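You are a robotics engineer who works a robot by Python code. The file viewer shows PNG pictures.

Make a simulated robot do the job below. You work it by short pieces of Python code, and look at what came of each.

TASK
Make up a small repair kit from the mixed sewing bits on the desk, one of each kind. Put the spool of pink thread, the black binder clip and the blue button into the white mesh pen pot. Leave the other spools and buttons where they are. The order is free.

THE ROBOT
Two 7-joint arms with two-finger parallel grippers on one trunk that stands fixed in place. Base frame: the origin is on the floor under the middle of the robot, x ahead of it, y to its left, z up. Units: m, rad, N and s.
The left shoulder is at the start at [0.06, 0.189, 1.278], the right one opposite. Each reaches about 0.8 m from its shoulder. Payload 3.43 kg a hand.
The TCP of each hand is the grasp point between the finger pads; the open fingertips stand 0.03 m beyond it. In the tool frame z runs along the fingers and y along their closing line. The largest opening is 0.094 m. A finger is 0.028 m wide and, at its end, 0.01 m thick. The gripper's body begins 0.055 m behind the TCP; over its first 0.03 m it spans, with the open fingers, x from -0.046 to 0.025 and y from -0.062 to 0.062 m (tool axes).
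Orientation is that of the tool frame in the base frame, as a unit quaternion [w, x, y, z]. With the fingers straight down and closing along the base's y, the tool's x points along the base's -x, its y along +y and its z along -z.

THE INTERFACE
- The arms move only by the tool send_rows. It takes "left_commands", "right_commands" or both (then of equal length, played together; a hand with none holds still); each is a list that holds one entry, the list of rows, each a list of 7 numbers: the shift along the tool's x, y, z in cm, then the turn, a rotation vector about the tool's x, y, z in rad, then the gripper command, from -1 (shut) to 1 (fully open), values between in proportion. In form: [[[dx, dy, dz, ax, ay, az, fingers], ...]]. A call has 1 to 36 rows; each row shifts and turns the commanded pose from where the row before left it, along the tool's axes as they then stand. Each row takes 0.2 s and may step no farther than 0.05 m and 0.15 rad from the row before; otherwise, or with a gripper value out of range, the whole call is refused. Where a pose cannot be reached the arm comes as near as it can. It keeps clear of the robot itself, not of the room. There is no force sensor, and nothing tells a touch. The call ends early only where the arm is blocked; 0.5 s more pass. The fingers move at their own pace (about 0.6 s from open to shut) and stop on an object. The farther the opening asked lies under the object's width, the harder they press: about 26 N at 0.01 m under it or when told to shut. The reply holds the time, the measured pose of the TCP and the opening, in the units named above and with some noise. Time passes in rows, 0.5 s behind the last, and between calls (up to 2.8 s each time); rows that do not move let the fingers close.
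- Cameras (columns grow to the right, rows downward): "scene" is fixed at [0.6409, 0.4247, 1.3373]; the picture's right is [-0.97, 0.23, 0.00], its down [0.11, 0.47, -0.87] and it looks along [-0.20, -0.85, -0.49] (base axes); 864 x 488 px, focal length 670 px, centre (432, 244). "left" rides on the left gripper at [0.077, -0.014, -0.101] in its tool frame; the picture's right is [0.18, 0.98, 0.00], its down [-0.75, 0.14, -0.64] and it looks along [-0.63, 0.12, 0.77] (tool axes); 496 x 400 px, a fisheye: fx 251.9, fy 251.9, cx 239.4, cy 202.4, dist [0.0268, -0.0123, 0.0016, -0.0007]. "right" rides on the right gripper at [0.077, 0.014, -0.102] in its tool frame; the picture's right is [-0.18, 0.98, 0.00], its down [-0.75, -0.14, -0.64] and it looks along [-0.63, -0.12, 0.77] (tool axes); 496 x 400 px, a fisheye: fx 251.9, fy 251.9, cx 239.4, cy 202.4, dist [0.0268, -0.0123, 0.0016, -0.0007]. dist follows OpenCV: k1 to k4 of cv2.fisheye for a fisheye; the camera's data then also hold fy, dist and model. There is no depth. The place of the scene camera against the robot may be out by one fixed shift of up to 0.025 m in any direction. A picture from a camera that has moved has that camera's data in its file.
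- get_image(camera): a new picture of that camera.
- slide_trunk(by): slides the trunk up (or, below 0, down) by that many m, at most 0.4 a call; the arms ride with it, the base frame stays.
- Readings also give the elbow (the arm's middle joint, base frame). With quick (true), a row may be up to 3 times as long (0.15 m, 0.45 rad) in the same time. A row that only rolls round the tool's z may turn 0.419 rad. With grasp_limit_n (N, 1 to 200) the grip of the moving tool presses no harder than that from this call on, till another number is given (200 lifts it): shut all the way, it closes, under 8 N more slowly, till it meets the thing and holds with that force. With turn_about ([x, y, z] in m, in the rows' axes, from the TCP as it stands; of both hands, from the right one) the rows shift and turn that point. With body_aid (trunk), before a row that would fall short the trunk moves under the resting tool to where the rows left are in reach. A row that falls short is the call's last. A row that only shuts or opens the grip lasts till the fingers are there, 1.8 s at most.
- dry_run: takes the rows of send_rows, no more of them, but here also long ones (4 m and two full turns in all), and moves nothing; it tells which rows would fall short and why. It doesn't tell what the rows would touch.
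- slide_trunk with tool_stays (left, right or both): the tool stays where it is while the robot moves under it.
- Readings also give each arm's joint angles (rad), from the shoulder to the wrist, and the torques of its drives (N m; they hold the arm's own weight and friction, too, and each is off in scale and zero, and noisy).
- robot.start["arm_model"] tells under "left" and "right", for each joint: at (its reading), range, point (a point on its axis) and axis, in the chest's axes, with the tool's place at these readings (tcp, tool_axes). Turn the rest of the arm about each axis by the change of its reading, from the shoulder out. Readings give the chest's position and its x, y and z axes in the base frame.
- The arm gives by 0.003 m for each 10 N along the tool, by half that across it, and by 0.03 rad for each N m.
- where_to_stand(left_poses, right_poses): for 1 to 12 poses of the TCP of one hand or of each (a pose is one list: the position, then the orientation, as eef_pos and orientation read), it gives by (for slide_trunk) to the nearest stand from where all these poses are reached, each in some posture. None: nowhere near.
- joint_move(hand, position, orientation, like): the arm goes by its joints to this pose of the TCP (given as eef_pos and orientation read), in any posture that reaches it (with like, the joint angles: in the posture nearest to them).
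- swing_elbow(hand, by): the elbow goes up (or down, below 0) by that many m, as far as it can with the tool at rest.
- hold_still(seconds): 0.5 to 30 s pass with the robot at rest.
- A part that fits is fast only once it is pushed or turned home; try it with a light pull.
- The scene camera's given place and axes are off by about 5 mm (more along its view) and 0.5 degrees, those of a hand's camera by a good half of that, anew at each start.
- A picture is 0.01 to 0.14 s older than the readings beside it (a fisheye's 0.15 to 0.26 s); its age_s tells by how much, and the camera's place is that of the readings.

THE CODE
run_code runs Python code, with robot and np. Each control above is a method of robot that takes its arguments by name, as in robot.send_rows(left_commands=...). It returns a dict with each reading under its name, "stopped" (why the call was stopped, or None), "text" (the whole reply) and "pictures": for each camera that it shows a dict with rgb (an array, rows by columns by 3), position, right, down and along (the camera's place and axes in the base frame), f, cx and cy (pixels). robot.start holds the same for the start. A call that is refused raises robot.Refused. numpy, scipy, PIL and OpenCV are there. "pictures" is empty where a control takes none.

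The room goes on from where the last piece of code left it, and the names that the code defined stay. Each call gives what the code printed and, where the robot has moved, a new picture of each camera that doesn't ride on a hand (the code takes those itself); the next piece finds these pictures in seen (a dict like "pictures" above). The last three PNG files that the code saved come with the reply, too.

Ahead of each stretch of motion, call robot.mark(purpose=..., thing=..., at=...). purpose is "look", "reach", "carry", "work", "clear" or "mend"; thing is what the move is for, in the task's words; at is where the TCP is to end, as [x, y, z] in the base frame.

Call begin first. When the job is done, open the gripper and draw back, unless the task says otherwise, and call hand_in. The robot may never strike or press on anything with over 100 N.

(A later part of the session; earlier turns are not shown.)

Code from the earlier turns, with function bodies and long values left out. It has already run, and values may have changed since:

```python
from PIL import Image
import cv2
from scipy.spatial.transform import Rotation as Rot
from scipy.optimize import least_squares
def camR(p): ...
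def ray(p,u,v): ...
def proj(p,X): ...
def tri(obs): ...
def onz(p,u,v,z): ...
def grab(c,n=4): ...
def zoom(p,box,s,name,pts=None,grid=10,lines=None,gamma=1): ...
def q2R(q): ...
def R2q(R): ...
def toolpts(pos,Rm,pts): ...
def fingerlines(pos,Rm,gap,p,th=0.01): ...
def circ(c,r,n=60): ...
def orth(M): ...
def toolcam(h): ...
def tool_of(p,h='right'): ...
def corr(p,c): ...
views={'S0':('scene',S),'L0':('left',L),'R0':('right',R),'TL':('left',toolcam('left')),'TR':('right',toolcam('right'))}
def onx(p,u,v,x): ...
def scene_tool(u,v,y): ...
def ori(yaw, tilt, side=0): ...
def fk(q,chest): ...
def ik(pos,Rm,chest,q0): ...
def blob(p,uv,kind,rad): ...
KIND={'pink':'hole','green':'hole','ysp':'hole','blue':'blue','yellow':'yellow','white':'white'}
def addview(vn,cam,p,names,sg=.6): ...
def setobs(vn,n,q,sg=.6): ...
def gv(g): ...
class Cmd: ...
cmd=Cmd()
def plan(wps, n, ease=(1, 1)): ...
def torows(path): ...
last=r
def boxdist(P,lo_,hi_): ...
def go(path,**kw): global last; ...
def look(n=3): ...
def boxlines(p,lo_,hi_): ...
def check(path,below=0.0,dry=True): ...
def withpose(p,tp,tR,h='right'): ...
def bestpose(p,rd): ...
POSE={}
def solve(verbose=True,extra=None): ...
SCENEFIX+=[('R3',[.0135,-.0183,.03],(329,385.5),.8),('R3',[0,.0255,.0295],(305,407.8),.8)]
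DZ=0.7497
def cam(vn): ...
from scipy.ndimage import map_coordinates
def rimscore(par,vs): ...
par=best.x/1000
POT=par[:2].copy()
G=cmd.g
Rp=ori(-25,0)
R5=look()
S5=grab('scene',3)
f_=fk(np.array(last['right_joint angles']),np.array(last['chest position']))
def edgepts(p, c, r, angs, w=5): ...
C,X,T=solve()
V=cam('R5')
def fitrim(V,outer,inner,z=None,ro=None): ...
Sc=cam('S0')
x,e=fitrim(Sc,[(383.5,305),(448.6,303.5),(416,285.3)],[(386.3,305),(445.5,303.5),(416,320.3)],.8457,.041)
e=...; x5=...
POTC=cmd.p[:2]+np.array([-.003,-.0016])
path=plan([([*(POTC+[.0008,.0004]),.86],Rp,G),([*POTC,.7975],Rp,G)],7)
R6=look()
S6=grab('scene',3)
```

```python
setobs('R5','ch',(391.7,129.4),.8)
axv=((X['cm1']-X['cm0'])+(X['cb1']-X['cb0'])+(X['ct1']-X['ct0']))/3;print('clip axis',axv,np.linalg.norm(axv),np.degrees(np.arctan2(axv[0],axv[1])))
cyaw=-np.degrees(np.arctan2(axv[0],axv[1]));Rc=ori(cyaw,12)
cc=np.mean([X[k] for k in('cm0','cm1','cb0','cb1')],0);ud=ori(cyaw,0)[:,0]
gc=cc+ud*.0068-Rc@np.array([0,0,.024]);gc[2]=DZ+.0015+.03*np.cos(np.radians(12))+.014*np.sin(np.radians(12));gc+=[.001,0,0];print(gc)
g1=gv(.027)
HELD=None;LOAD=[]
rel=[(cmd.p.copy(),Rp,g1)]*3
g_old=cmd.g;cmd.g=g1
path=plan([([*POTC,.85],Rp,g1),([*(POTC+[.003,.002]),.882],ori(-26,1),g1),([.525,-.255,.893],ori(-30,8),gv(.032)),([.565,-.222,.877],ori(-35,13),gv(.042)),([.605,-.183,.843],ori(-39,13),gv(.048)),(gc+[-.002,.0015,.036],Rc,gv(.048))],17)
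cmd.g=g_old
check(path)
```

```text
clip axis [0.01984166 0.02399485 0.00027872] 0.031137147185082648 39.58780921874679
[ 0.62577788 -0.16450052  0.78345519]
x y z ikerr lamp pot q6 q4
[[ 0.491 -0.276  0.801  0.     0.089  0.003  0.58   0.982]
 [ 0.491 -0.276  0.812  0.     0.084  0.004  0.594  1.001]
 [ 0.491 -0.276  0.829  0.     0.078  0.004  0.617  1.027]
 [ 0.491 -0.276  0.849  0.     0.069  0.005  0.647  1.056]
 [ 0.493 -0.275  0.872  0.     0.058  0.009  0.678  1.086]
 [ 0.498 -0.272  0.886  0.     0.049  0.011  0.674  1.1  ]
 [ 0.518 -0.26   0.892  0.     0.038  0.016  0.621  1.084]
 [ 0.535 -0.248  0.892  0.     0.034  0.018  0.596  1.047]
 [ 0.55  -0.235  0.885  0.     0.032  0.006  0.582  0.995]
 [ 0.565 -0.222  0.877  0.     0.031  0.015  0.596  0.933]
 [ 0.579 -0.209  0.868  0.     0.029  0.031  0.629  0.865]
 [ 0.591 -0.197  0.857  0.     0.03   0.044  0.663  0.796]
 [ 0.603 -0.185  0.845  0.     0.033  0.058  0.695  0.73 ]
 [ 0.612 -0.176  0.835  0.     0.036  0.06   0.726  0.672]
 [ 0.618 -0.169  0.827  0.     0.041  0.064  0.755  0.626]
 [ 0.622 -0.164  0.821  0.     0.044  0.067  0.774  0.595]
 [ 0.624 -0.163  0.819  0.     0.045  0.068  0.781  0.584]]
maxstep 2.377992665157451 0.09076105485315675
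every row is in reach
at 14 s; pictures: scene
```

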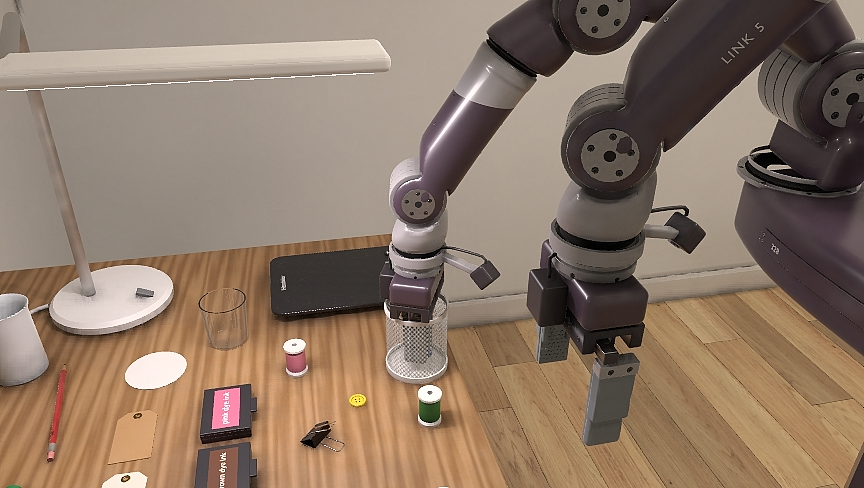

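```python
robot.mark(purpose='clear',thing='blue button',at=cmd.p.tolist())
go([(cmd.p.copy(),Rp,g1)]*2)
R7=look()
zoom(R7,(140,60,360,260),5,'a.png',grid=20)
POT=POTC.copy()
path=plan([([*POTC,.85],Rp,g1),([*(POTC+[.003,.002]),.882],ori(-26,1),g1),([.525,-.255,.897],ori(-30,8),gv(.030)),([.565,-.222,.886],ori(-35,13),gv(.038)),([.605,-.183,.846],ori(-39,13),gv(.048)),(gc+[-.002,.0015,.036],Rc,gv(.048))],17)
check(path,dry=False)
```

```text
stopped None t 14.9 gap 0.0275 eef [0.4928, -0.2753, 0.7965] chest [0.0024, -0.0013, 1.1287]
q [0.195, 0.719, 0.867, 0.979, -0.005, 0.578, 0.243] tq [-0.01, -13.93, -9.36, -3.63, -0.03, 0.13, 0.02]
cam tool [ 0.4905 -0.2754  0.7979] cmd [ 0.4913 -0.276   0.7975] diff mm [-0.8  0.7  0.4] rot [-0.0027  0.0041  0.0008]
x y z ikerr lamp pot q6 q4
[[ 0.491 -0.276  0.801  0.     0.089  0.006  0.58   0.982]
 [ 0.491 -0.276  0.813  0.     0.084  0.007  0.595  1.002]
 [ 0.491 -0.276  0.83   0.     0.078  0.007  0.618  1.028]
 [ 0.491 -0.276  0.85   0.     0.069  0.008  0.649  1.058]
 [ 0.493 -0.275  0.873  0.     0.058  0.009  0.678  1.088]
 [ 0.499 -0.271  0.888  0.     0.048  0.012  0.674  1.102]
 [ 0.519 -0.259  0.896  0.     0.036  0.021  0.626  1.087]
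 [ 0.536 -0.247  0.896  0.     0.03   0.021  0.603  1.049]
 [ 0.552 -0.233  0.891  0.     0.028  0.013  0.594  0.996]
 [ 0.567 -0.22   0.885  0.     0.025  0.023  0.615  0.934]
 [ 0.581 -0.207  0.875  0.     0.024  0.039  0.646  0.866]
 [ 0.593 -0.195  0.861  0.     0.027  0.051  0.674  0.796]
 [ 0.603 -0.185  0.848  0.     0.031  0.062  0.701  0.731]
 [ 0.612 -0.175  0.837  0.     0.035  0.064  0.73   0.673]
 [ 0.619 -0.169  0.827  0.     0.04   0.067  0.756  0.626]
 [ 0.622 -0.164  0.822  0.     0.044  0.07   0.774  0.596]
 [ 0.624 -0.163  0.819  0.     0.045  0.071  0.781  0.585]]
maxstep 2.441540000285361 0.08986124588031041
at 15 s; pictures: scene, a.png
```

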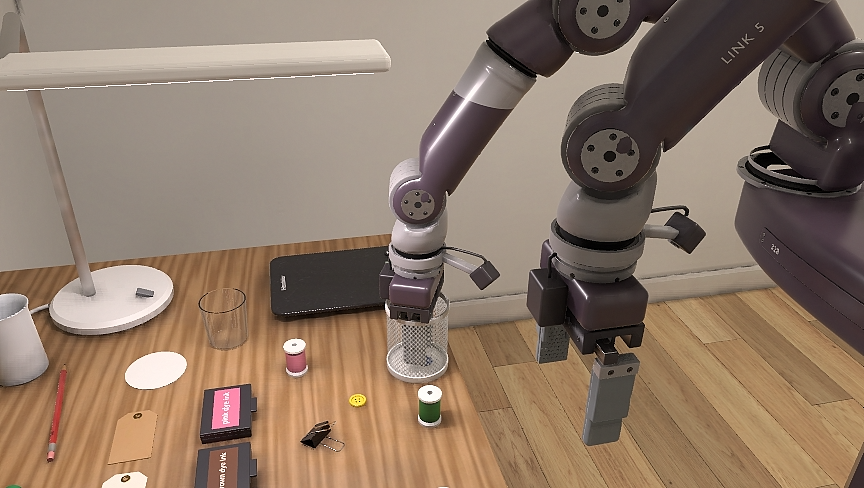

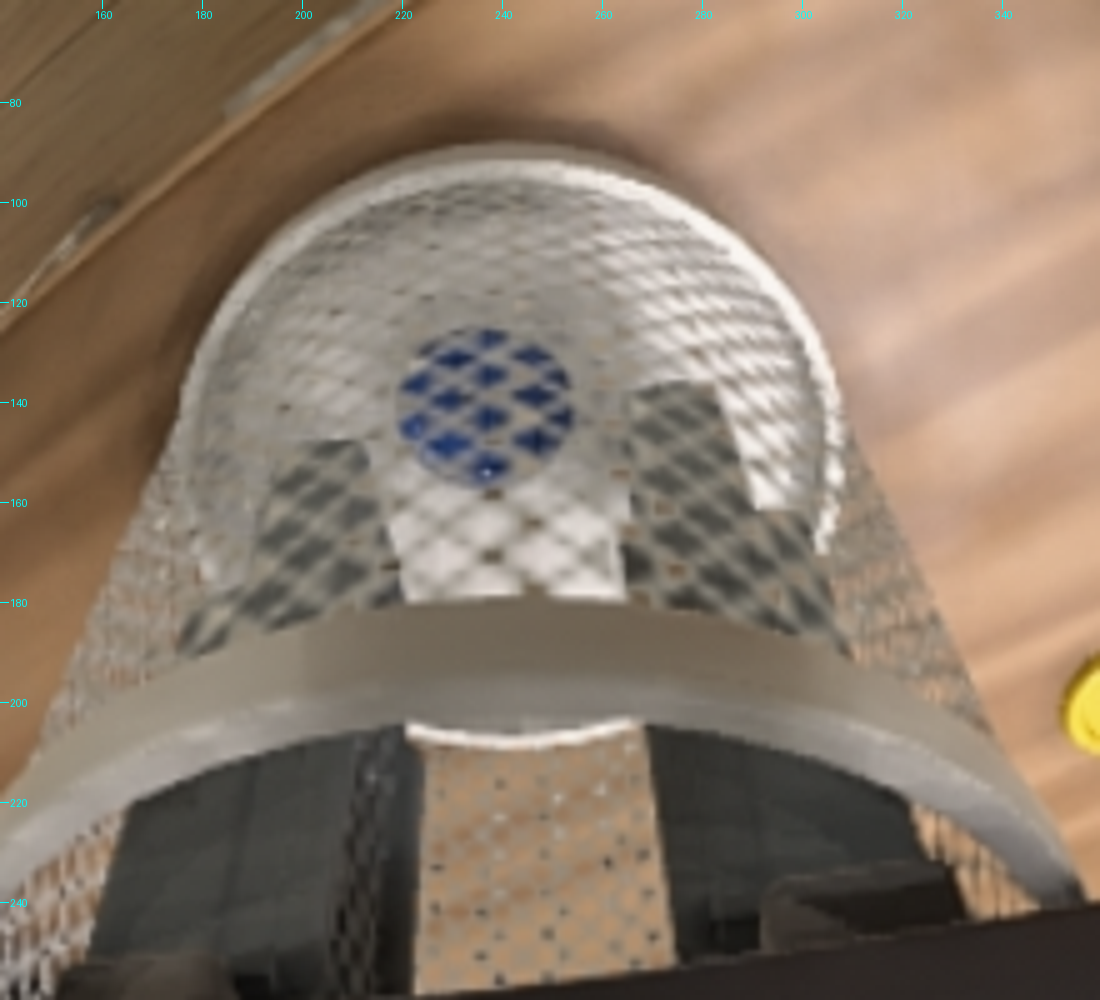

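```python
S7=grab('scene',3)
def side(ps,box,s,name):
    x0,y0,x1,y1=box
    Image.fromarray(np.hstack([p['rgb'][y0:y1,x0:x1] for p in ps])).resize(((x1-x0)*s*len(ps),(y1-y0)*s),Image.BICUBIC).save(name)
side([S5,S6,S7],(375,280,460,392),6,'a.png')
side([R6,R7],(120,70,370,280),3,'b.png')
d=np.abs(S7['rgb'].astype(int)-S6['rgb']).astype(np.uint8)
zoom({'rgb':np.clip(d.astype(int)*3,0,255).astype(np.uint8)},(360,240,480,400),6,'c.png')
```

```text
at 15 s; pictures: a.png, b.png, c.png
```

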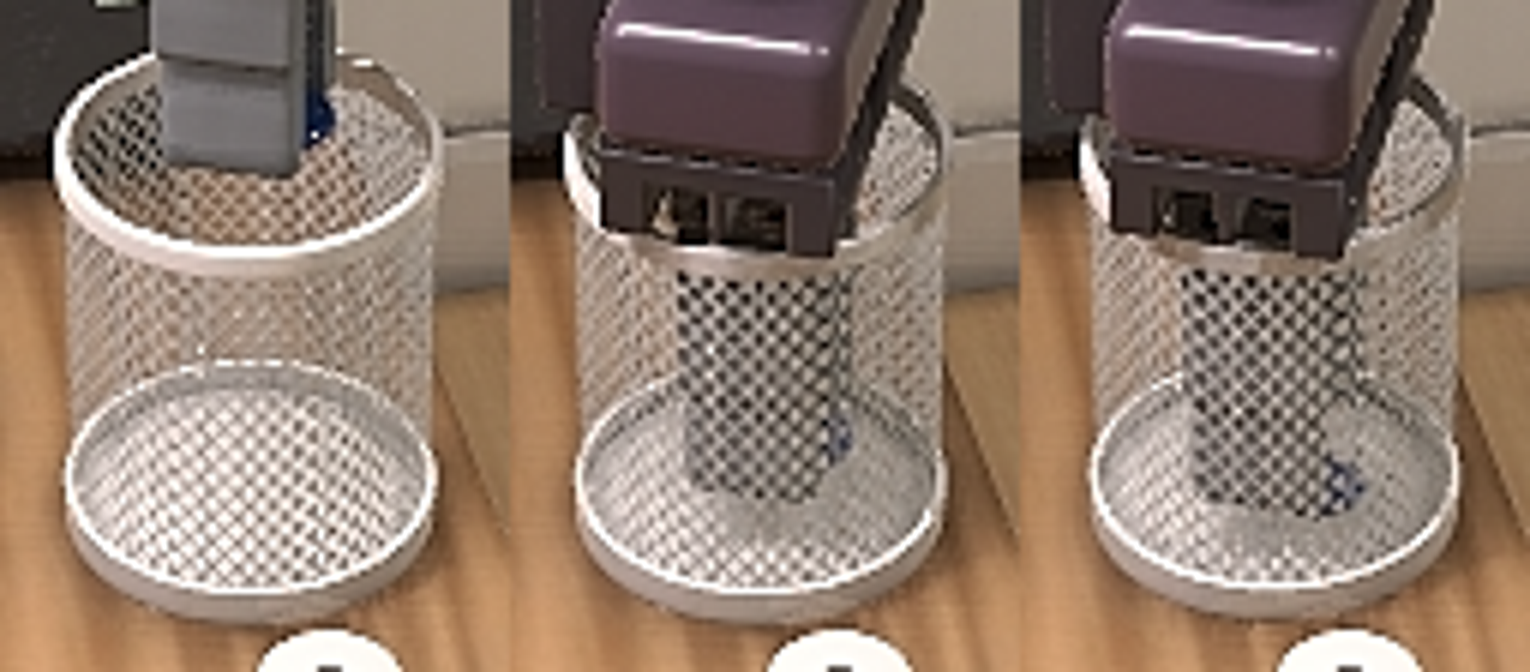

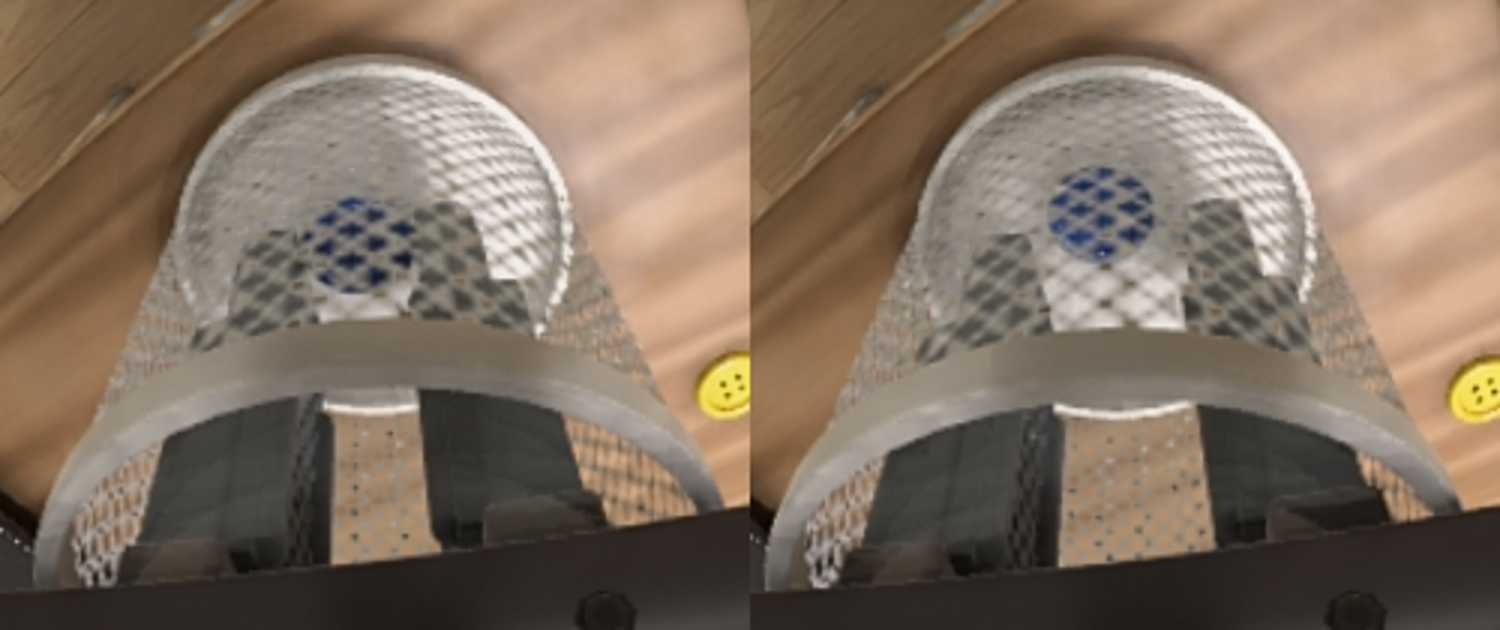

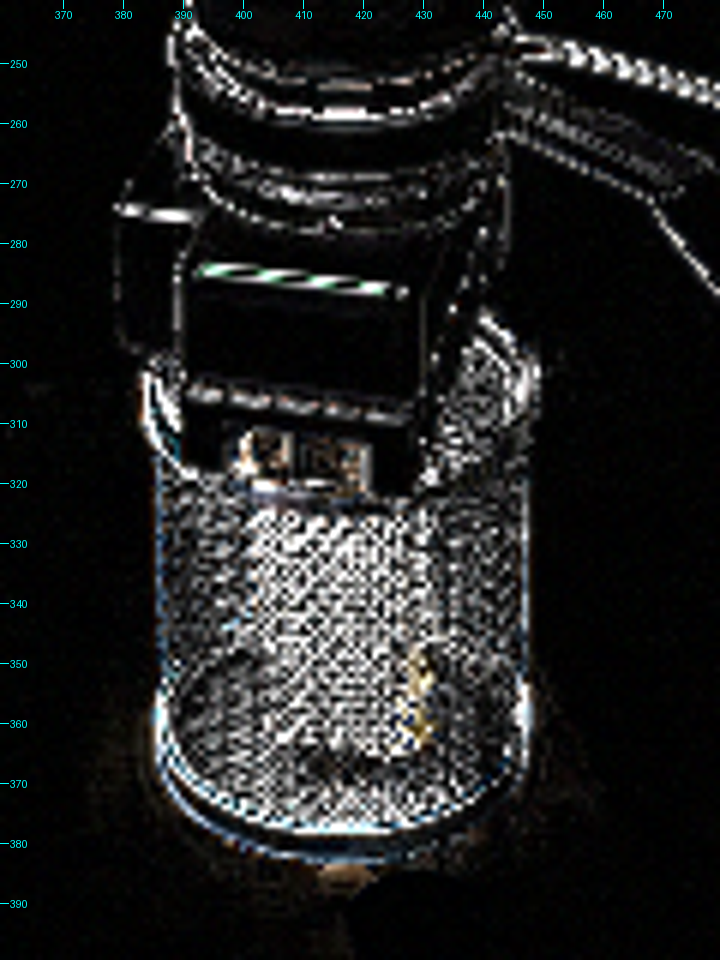

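```python
Tt=corr(toolcam('right'),C['right'])
def circ_t(cx,cy,z,r): return circ([cx,cy,z],r)
for p,nm in((R6,'a.png'),(R7,'b.png')):
    q=dict(Tt);q['rgb']=p['rgb']
    zoom(q,(120,75,375,275),5,nm,grid=10,gamma=.8,lines=[proj(q,circ([0,0,-.0475],.0378)),proj(q,circ([0,0,-.0475],.041)),proj(q,circ([0,0,.039],.041))])
```

```text
at 15 s; pictures: a.png, b.png
```

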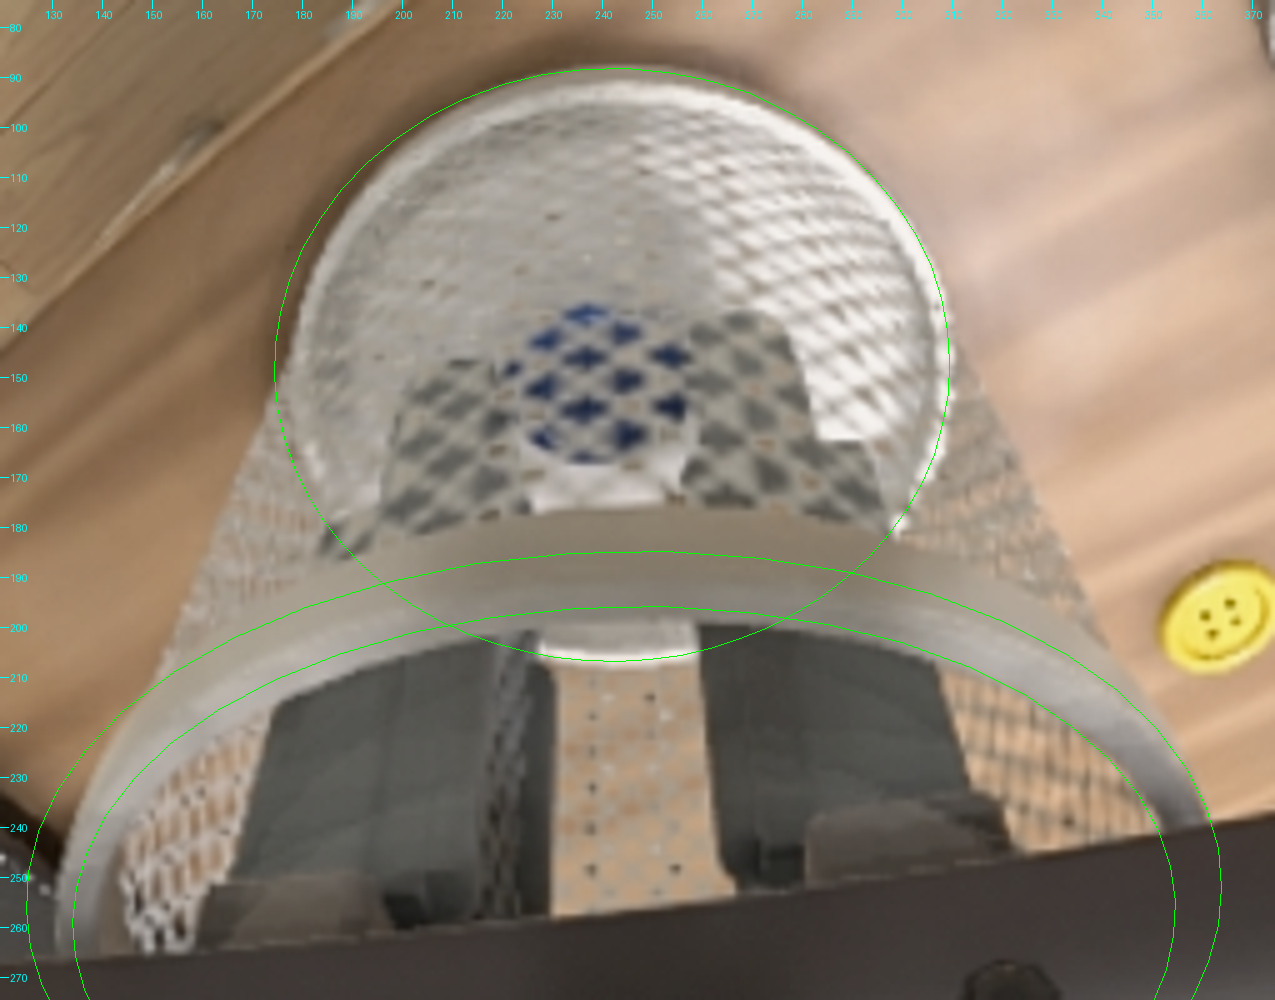

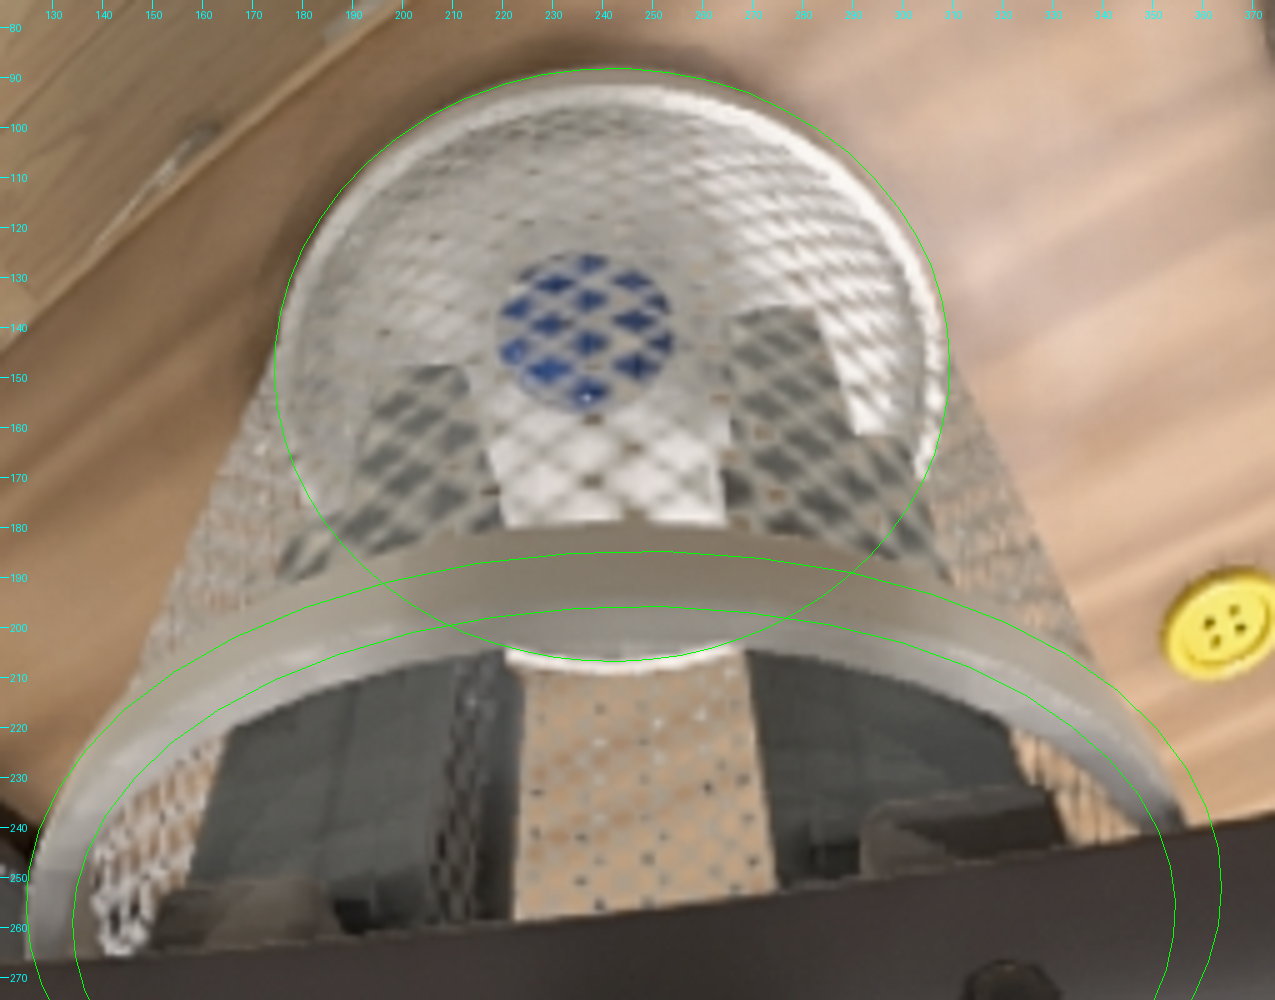

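```python
def edge_along(p,pts_dirs,ch=None,L_=5):
    out=[];g=cv2.GaussianBlur(p['rgb'].astype(np.float32),(0,0),.7)
    for (u,v),(du,dv) in pts_dirs:
        t=np.linspace(-L_,L_,81);U=u+du*t;W=v+dv*t
        c=np.stack([map_coordinates(g[...,k],[W,U],order=1) for k in range(3)],1)
        s=np.linalg.norm(np.gradient(c,axis=0),axis=1);w=np.clip(s-.7*s.max(),0,None);tt=(w*t).sum()/w.sum();out.append((u+du*tt,v+dv*tt))
    return out
for nm,p,inner,outer,foot in [('R6',R6,[((180,212.5),(0,1)),((200,205),(0,1)),((212,201.5),(0,1)),((270,199.5),(0,1)),((290,202.5),(0,1)),((305,206.5),(0,1))],[((130.5,262),(1,0)),((132,250),(1,0)),((359,238),(1,0))],[((178.5,148),(1,0)),((310,146),(1,0)),((243,208),(0,1))]),
  ('R7',R7,[((170,217.5),(0,1)),((190,210),(0,1)),((205,206),(0,1)),((275,205),(0,1)),((295,209.5),(0,1)),((315,217),(0,1))],[((125.5,262),(1,0)),((126.5,250),(1,0)),((354.5,237),(1,0))],[((175.5,148),(1,0)),((307.5,146),(1,0)),((243,209.5),(0,1))])]:
    I=edge_along(p,inner,L_=3);O=edge_along(p,outer,L_=3);F=edge_along(p,foot,L_=2.5)
    def f(x): return [(np.linalg.norm(onz(Tt,u,v,x[2])[:2]-x[:2])-x[3])/.0002 for u,v in I]+[(np.linalg.norm(onz(Tt,u,v,x[2]+.001)[:2]-x[:2])-x[4])/.0002 for u,v in O]+[(x[2]+.047)/.002,(x[4]-x[3]-.003)/.0005,(x[4]-.0405)/.0005]
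    o=least_squares(f,[0,0,-.047,.037,.04],x_scale=.001);print(nm,o.x.round(4),o.fun.round(1))
    def f2(x): return [(np.linalg.norm(onz(Tt,u,v,.039)[:2]-x[:2])-x[2])/.0002 for u,v in F]
    print('  foot',least_squares(f2,[0,0,.04],x_scale=.001).x.round(4))
for u,v in [(147,265),(150,252),(195,250),(302,238),(338,233),(345,243)]: print((u,v),onx(Tt,u,v,.0155).round(4))
```

```text
R6 [-0.001   0.0008 -0.0475  0.0377  0.0405] [-0.4  0.1 -0.3  0.2  0.7 -0.   0.7 -0.5 -0.3 -0.3 -0.4  0.1]
  foot [-0.0011  0.0009  0.0407]
R7 [-0.0008 -0.0008 -0.049   0.0377  0.0406] [-0.1  0.1  0.1 -0.3 -0.1  0.4  0.4 -0.4  0.  -1.  -0.2  0.3]
  foot [-0.0023 -0.0015  0.041 ]
(147, 265) [ 0.0155 -0.0294 -0.0481]
(150, 252) [ 0.0155 -0.0297 -0.0426]
(195, 250) [ 0.0155 -0.0133 -0.0436]
(302, 238) [ 0.0155  0.0202 -0.0441]
(338, 233) [ 0.0155  0.0314 -0.0444]
(345, 243) [ 0.0155  0.0324 -0.0486]
at 15 s; pictures: none, as the robot has not moved
```

```python
P0_=POTC.copy();POTC=POTC+(Rp@np.array([-.0015,-.0011,0]))[:2];POT=POTC.copy();print(POTC)
mid=(P0_+POTC)/2
path=plan([([*mid,.85],Rp,g1),([*(POTC+[.003,.002]),.882],ori(-26,1),g1),([.525,-.255,.897],ori(-30,8),gv(.030)),([.565,-.222,.886],ori(-35,13),gv(.038)),([.605,-.183,.846],ori(-39,13),gv(.048)),(gc+[-.002,.0015,.036],Rc,gv(.048))],17)
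robot.mark(purpose='reach',thing='black binder clip',at=gc.tolist())
go(path)
R8=look();S8=grab('scene',3)
POSE['R8']=(*bestpose(R8,last),'right');views['R8']=('right',R8)
V=corr(withpose(R8,*POSE['R8'][:2]),C['right'])
zoom(R8,(100,30,320,210),6,'a.png',grid=10,gamma=.7,pts=[proj(V,X[n]) for n in X])
zoom(S8,(270,275,460,465),6,'b.png',grid=10,lines=fingerlines(*POSE['R8'][:2],.048,corr(S8,C['scene']),th=.0085))
```

```text
[ 0.49218472 -0.27766113]
stopped None t 18.8 gap 0.0473 eef [0.6232, -0.163, 0.8187] chest [0.0027, -0.0008, 1.1287]
q [-0.099, 1.079, 0.548, 0.609, -0.213, 0.764, 0.932] tq [0.23, -16.52, -10.78, -4.86, -0.1, -0.06, -0.01]
cam tool [ 0.6222 -0.1618  0.8196] cmd [ 0.6238 -0.163   0.8195] diff mm [-1.6  1.2  0.2] rot [ 0.0006 -0.001   0.0017]
at 19 s; pictures: scene, a.png, b.png
```

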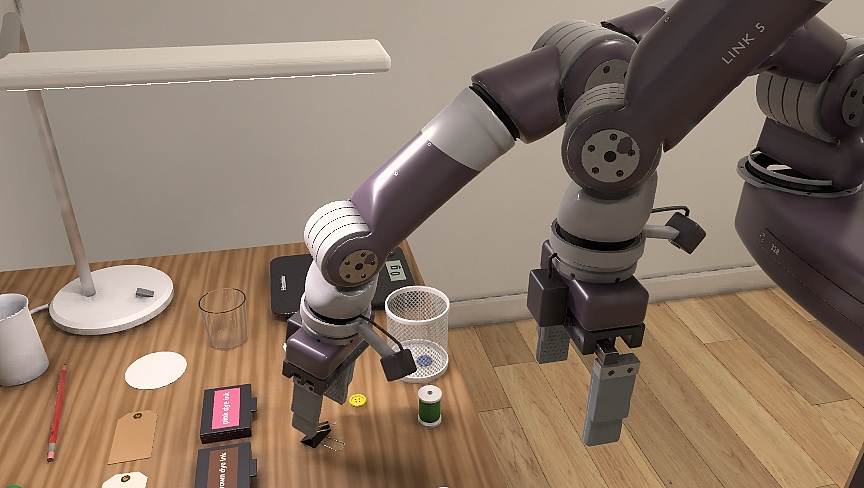

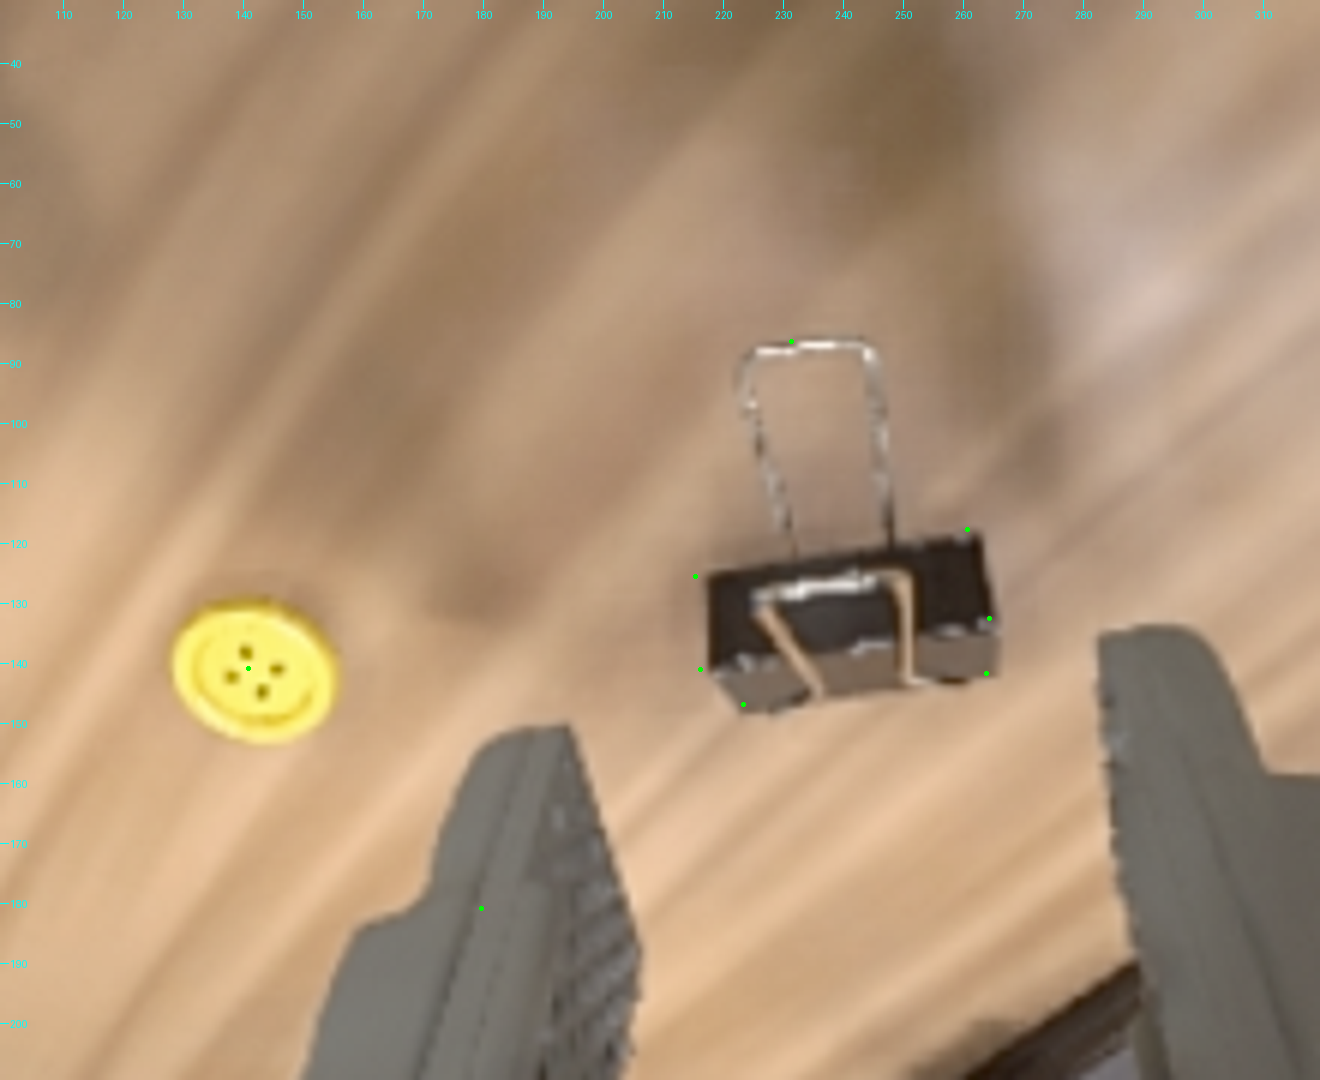

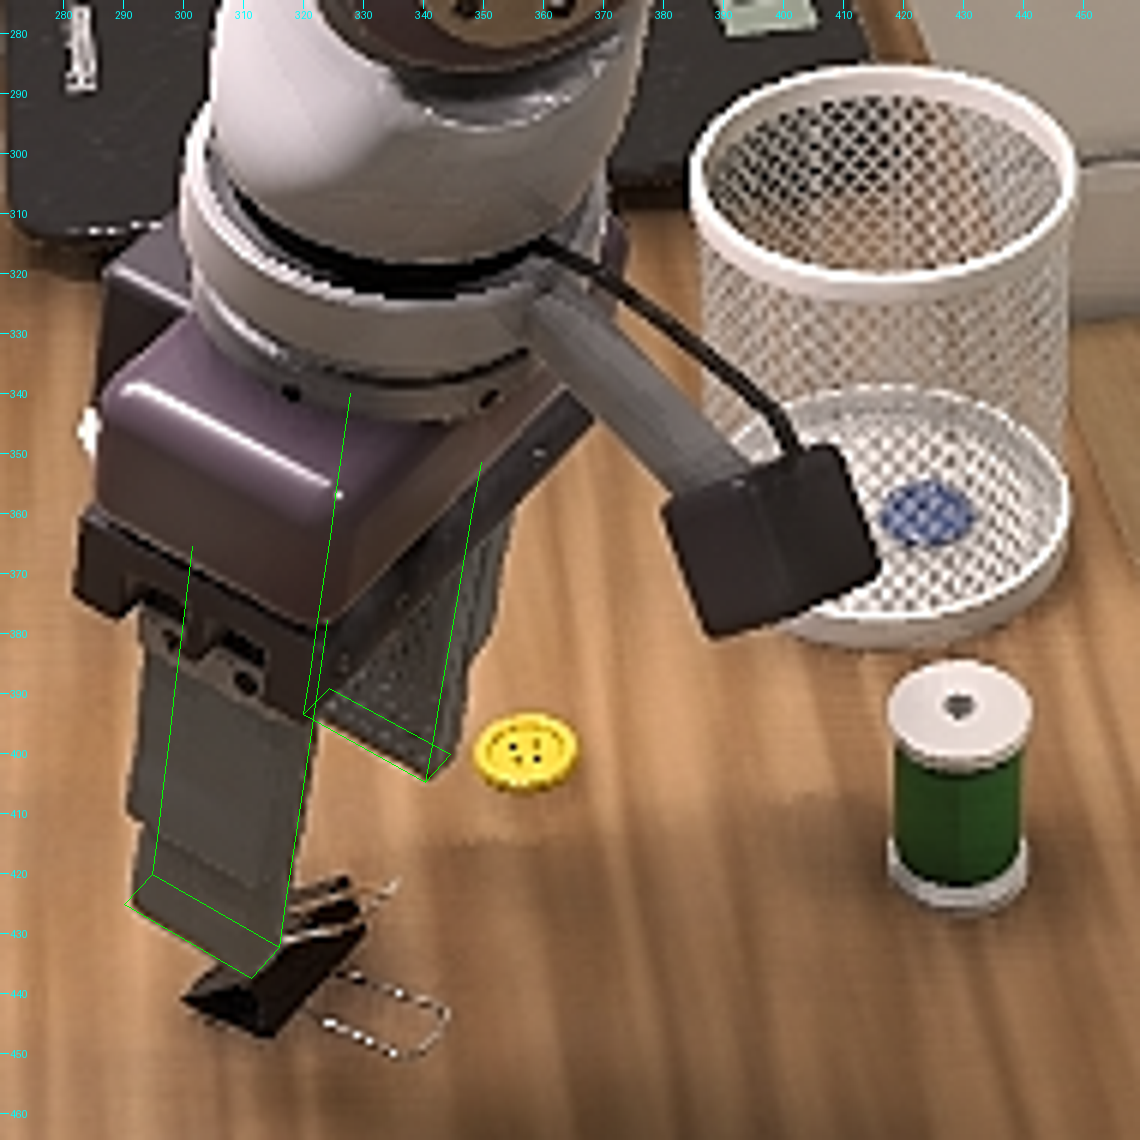

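```python
for n,q in {'yellow':(141.8,141.4),'cb0':(217.3,125.5),'cb1':(263,118.3),'ct0':(217.7,141.3),'ct1':(266,133.3),'cm0':(223.8,148.5),'cm1':(265.7,142.2),'ch':(234,87.3)}.items(): setobs('R8',n,q,.5 if n=='yellow' else .7)
SCENEFIX+=[('R8',[.0135,-.024,.03],(340.3,404.2),.8)]
C,X,T=solve()
off=T['R8'][0]-cmd.p;print('off',off)
axv=((X['cm1']-X['cm0'])+(X['cb1']-X['cb0'])+(X['ct1']-X['ct0']))/3;print('clip axis',np.linalg.norm(axv),np.degrees(np.arctan2(axv[0],axv[1])))
cc=np.mean([X[k] for k in('cm0','cm1','cb0','cb1')],0)
g=cc+ud*.0065-Rc@np.array([0,0,.024]);g[2]=gc[2];g[:2]-=off[:2];print(g,gc)
for k in('cm0','cm1','cb0','cb1','ct0','ct1','ch'): print(k,(Rc.T@(X[k]-g-off)).round(4))
```

```text
cost 63.4 121 maxres 2.7 57 233
scene [ 0.0022  0.0053  0.0196 -0.0001 -0.001  -0.0088]
left [ 0.0002 -0.0012 -0.0027 -0.0003 -0.0011  0.0035]
right [-0.0021 -0.0022  0.0082 -0.0023  0.0028  0.0012]
L0 [0.4139 0.0097 1.107 ] [ 0.      0.0002 -0.      0.0002 -0.0003  0.0001]
L1 [0.4147 0.0091 0.9579] [-0.0001 -0.0002  0.0006 -0.0007 -0.0003 -0.0001]
R0 [ 0.3696 -0.3501  1.0648] [-0.0005 -0.0001 -0.0009 -0.0008  0.0014  0.    ]
R1 [ 0.37   -0.3502  0.9151] [-0.0002  0.0001 -0.     -0.      0.0003  0.0003]
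R2 [ 0.6258 -0.2395  0.8099] [-0.0008  0.0008 -0.0009  0.0001  0.0001 -0.0006]
R3 [ 0.6277 -0.2438  0.7808] [-0.0006 -0.0003 -0.0005 -0.0002  0.0001  0.0002]
R5 [ 0.497  -0.2734  0.8864] [ 0.0027 -0.0001  0.0023  0.0008 -0.0025 -0.0009]
R8 [ 0.6226 -0.1631  0.8188] [-0.0006 -0.0004 -0.0004 -0.      0.0003  0.0004]
blue [ 0.6248 -0.2406  0.7507] [0.0007 0.0006 0.0008]
cb0 [ 0.6158 -0.1769  0.7511] [0.0007 0.0007 0.0011]
cb1 [ 0.6361 -0.1531  0.7507] [0.0008 0.0007 0.0011]
ch [ 0.6065 -0.1479  0.7493] [0.0007 0.0007 0.0011]
cm0 [ 0.6325 -0.1905  0.7497] [0.0008 0.0007 0.0011]
cm1 [ 0.6521 -0.1667  0.7508] [0.0009 0.0007 0.0011]
ct0 [ 0.6189 -0.1798  0.7633] [0.0007 0.0007 0.0011]
ct1 [ 0.6391 -0.1551  0.7632] [0.0008 0.0007 0.0011]
green [ 0.4996 -0.1701  0.7917] [0.0006 0.0006 0.0008]
pink [ 0.6486 -0.2955  0.7918] [0.0009 0.001  0.0009]
white [ 0.6102 -0.0215  0.751 ] [0.0012 0.0009 0.001 ]
yellow [ 0.5791 -0.2206  0.7507] [0.0006 0.0006 0.0008]
ysp [ 0.5199 -0.0211  0.7917] [0.0009 0.0008 0.001 ]
off [-0.00121706 -0.00005021 -0.00061848]
clip axis 0.031341717359917066 39.739936762726636
[ 0.62650351 -0.16441498  0.78345519] [ 0.62577788 -0.16450052  0.78345519]
cm0 [-0.0148 -0.0155  0.037 ]
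cm1 [-0.0149  0.0153  0.0359]
cb0 [ 0.006  -0.0156  0.0312]
cb1 [0.0056 0.0157 0.0317]
ct0 [-0.0006 -0.0159  0.0201]
ct1 [-0.0005  0.016   0.0201]
ch [0.0315 0.0008 0.0276]
at 19 s; pictures: none, as the robot has not moved
```

```python
gc=g+[0,0,-.0003]
path=plan([(gc,Rc,gv(.046))],4)+[(gc,Rc,gv(.038)),(gc,Rc,gv(.02))]
robot.mark(purpose='reach',thing='black binder clip',at=gc.tolist())
go(path,grasp_limit_n=14)
R9=look();S9=grab('scene',3)
zoom(R9,(160,70,320,220),7,'a.png',grid=10,gamma=.7)
zoom(S9,(270,380,380,470),9,'b.png',grid=10,gamma=.7)
```

```text
stopped None t 20.9 gap 0.0317 eef [0.6283, -0.165, 0.7825] chest [0.0027, -0.0008, 1.1287]
q [-0.094, 1.236, 0.476, 0.525, -0.211, 0.768, 0.927] tq [0.29, -17.0, -10.53, -4.76, -0.12, -0.05, 0.01]
cam tool [ 0.6264 -0.1653  0.7818] cmd [ 0.6265 -0.1644  0.7832] diff mm [-0.1 -0.9 -1.3] rot [ 0.0001  0.0044 -0.0009]
at 21 s; pictures: scene, a.png, b.png
```

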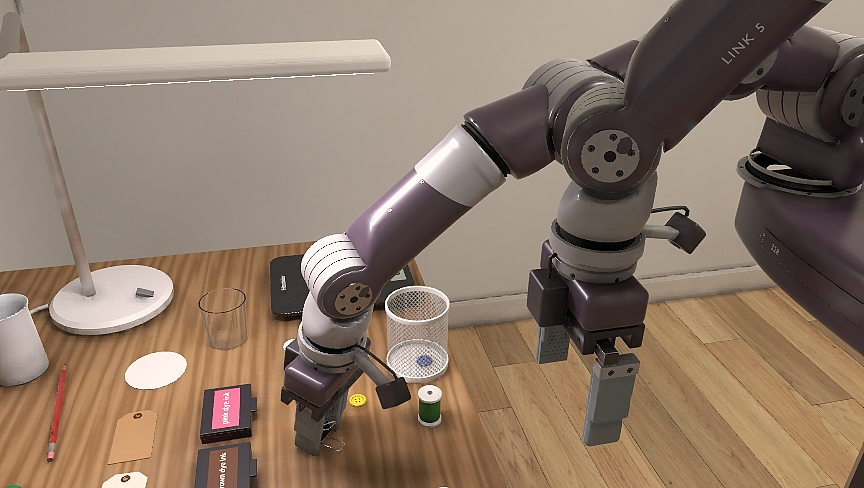

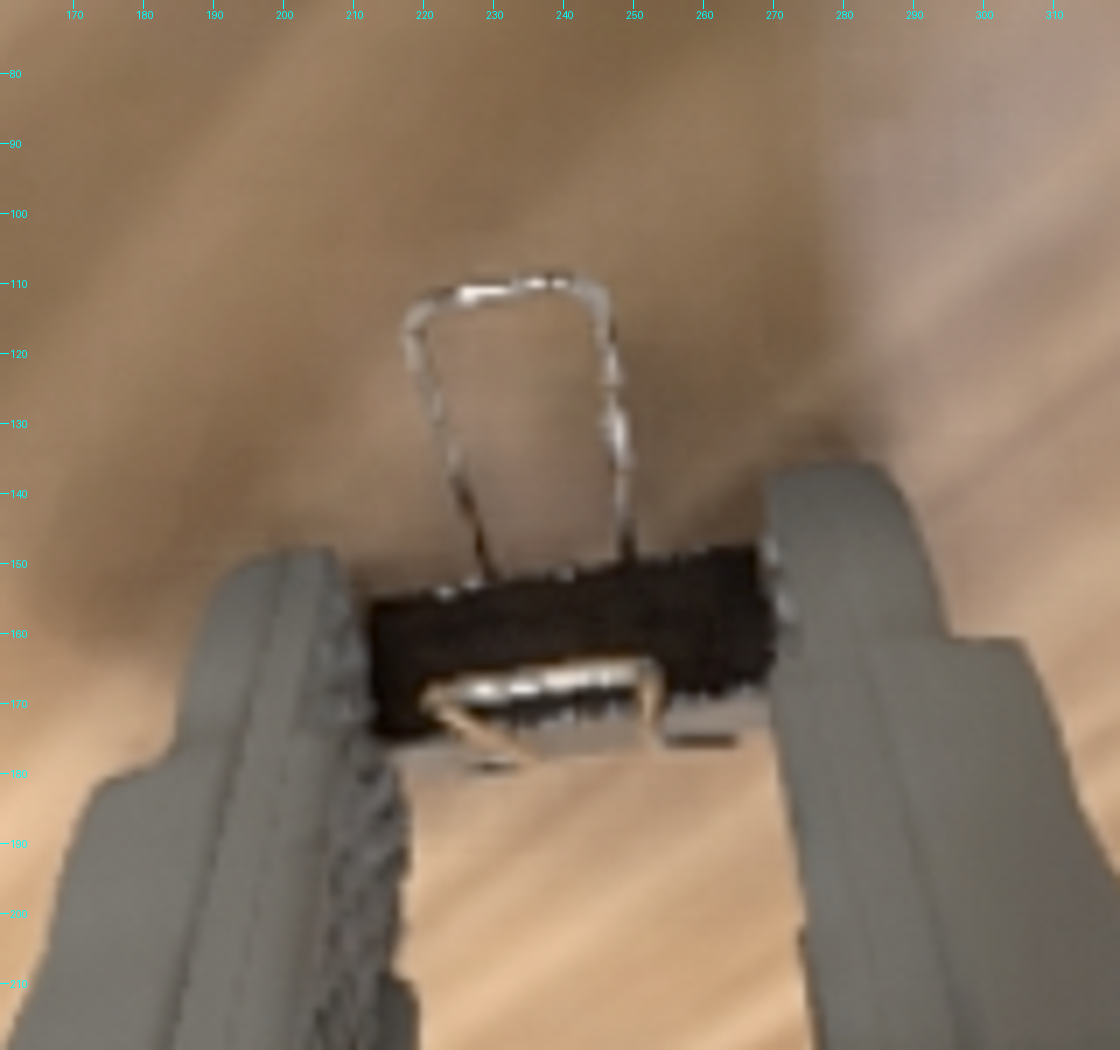

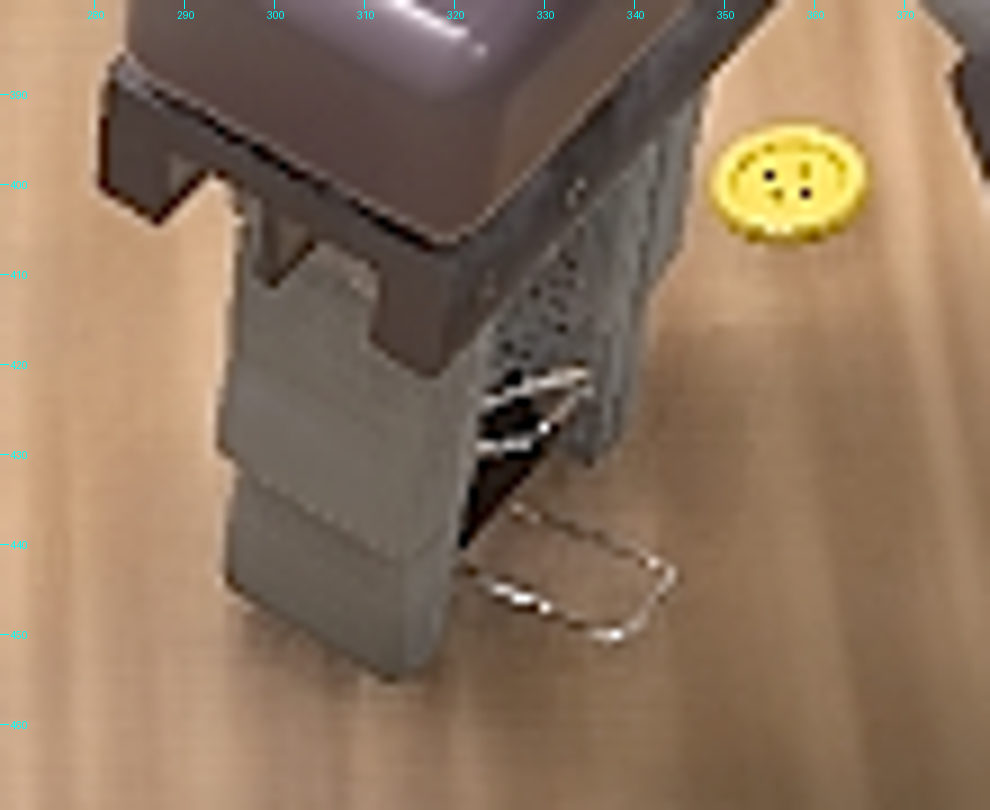

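```python
print(onx(Tt,232,110.5,.032),[ (o+d*(.0275-o[2])/d[2]).round(4) for o,d in (ray(Tt,218,113),ray(Tt,245,110))])
HELD=.0317;LOAD=[[-.016,s*.016,.038] for s in(1,-1)]+[[.033,s*.007,.029] for s in(1,-1)]+[[.007,s*.016,.033] for s in(1,-1)]
G=cmd.g
path=plan([(cmd.p+[-.003,-.002,.03],Rc,G),([.605,-.187,.85],ori(-38,14),G),([.565,-.228,.892],ori(-33,14),G),([.525,-.259,.902],ori(-28,8),G),([*POTC,.889],Rp,G)],15)
check(path)
```

```text
[0.032      0.00046402 0.02976695] [array([ 0.0328, -0.0065,  0.0275]), array([0.0318, 0.0071, 0.0275])]
x y z ikerr lamp pot q6 q4
[[ 0.626 -0.164  0.788  0.     0.066  0.069  0.764  0.536]
 [ 0.625 -0.165  0.8    0.     0.057  0.068  0.766  0.563]
 [ 0.623 -0.167  0.816  0.     0.046  0.067  0.764  0.604]
 [ 0.616 -0.175  0.833  0.     0.036  0.064  0.725  0.676]
 [ 0.606 -0.186  0.849  0.     0.03   0.063  0.679  0.754]
 [ 0.596 -0.197  0.863  0.     0.025  0.059  0.653  0.821]
 [ 0.585 -0.209  0.877  0.     0.022  0.047  0.626  0.891]
 [ 0.573 -0.221  0.888  0.     0.022  0.031  0.597  0.958]
 [ 0.559 -0.233  0.894  0.     0.025  0.02   0.567  1.022]
 [ 0.544 -0.246  0.899  0.     0.027  0.018  0.574  1.073]
 [ 0.528 -0.257  0.902  0.     0.03   0.021  0.606  1.107]
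 [ 0.513 -0.266  0.9    0.     0.036  0.018  0.638  1.126]
 [ 0.502 -0.273  0.895  0.     0.043  0.012  0.673  1.13 ]
 [ 0.495 -0.276  0.891  0.     0.048  0.014  0.699  1.129]
 [ 0.492 -0.278  0.889  0.     0.05   0.014  0.708  1.128]]
maxstep 2.127742038777336 0.06345334388849887
every row is in reach
at 21 s; pictures: scene
```

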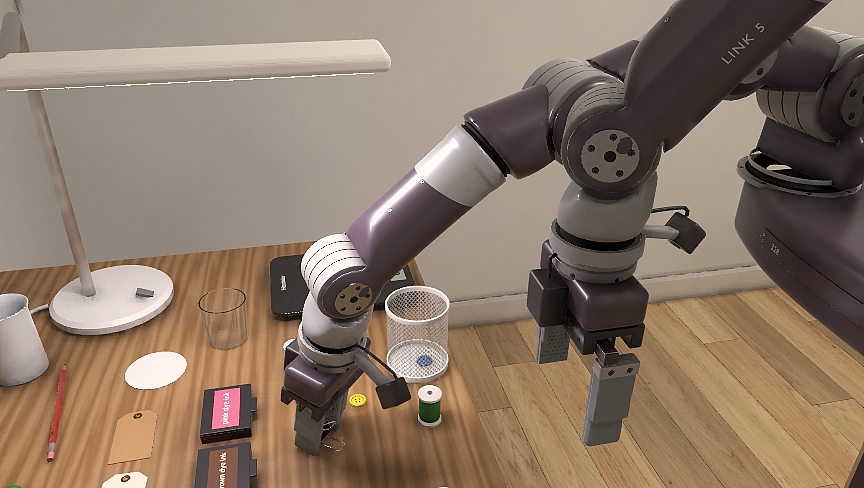

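```python
robot.mark(purpose='carry',thing='black binder clip',at=[*POTC,.81])
go(path)
R10=look();S10=grab('scene',3)
def toolview(p):
    q=dict(Tt);q['rgb']=p['rgb'];return q
Tt=corr(toolcam('right'),C['right'])
zr=cmd.p[2]-.845
zoom(toolview(R10),(150,50,330,220),7,'a.png',grid=10,lines=[proj(Tt,circ([0,0,zr],.0377)),proj(Tt,circ([0,0,zr],.0405))])
zoom(S10,(360,220,480,400),6,'b.png',grid=10)
```

```text
stopped None t 24.3 gap 0.0317 eef [0.4924, -0.2779, 0.891] chest [0.0022, -0.0012, 1.1287]
q [0.202, 0.494, 0.798, 1.141, 0.002, 0.707, 0.234] tq [-0.02, -12.89, -10.21, -4.18, -0.01, 0.16, 0.08]
cam tool [ 0.4905 -0.2769  0.8911] cmd [ 0.4922 -0.2777  0.889 ] diff mm [-1.7  0.7  2.1] rot [ 0.0018  0.0005 -0.0027]
at 24 s; pictures: scene, a.png, b.png
```

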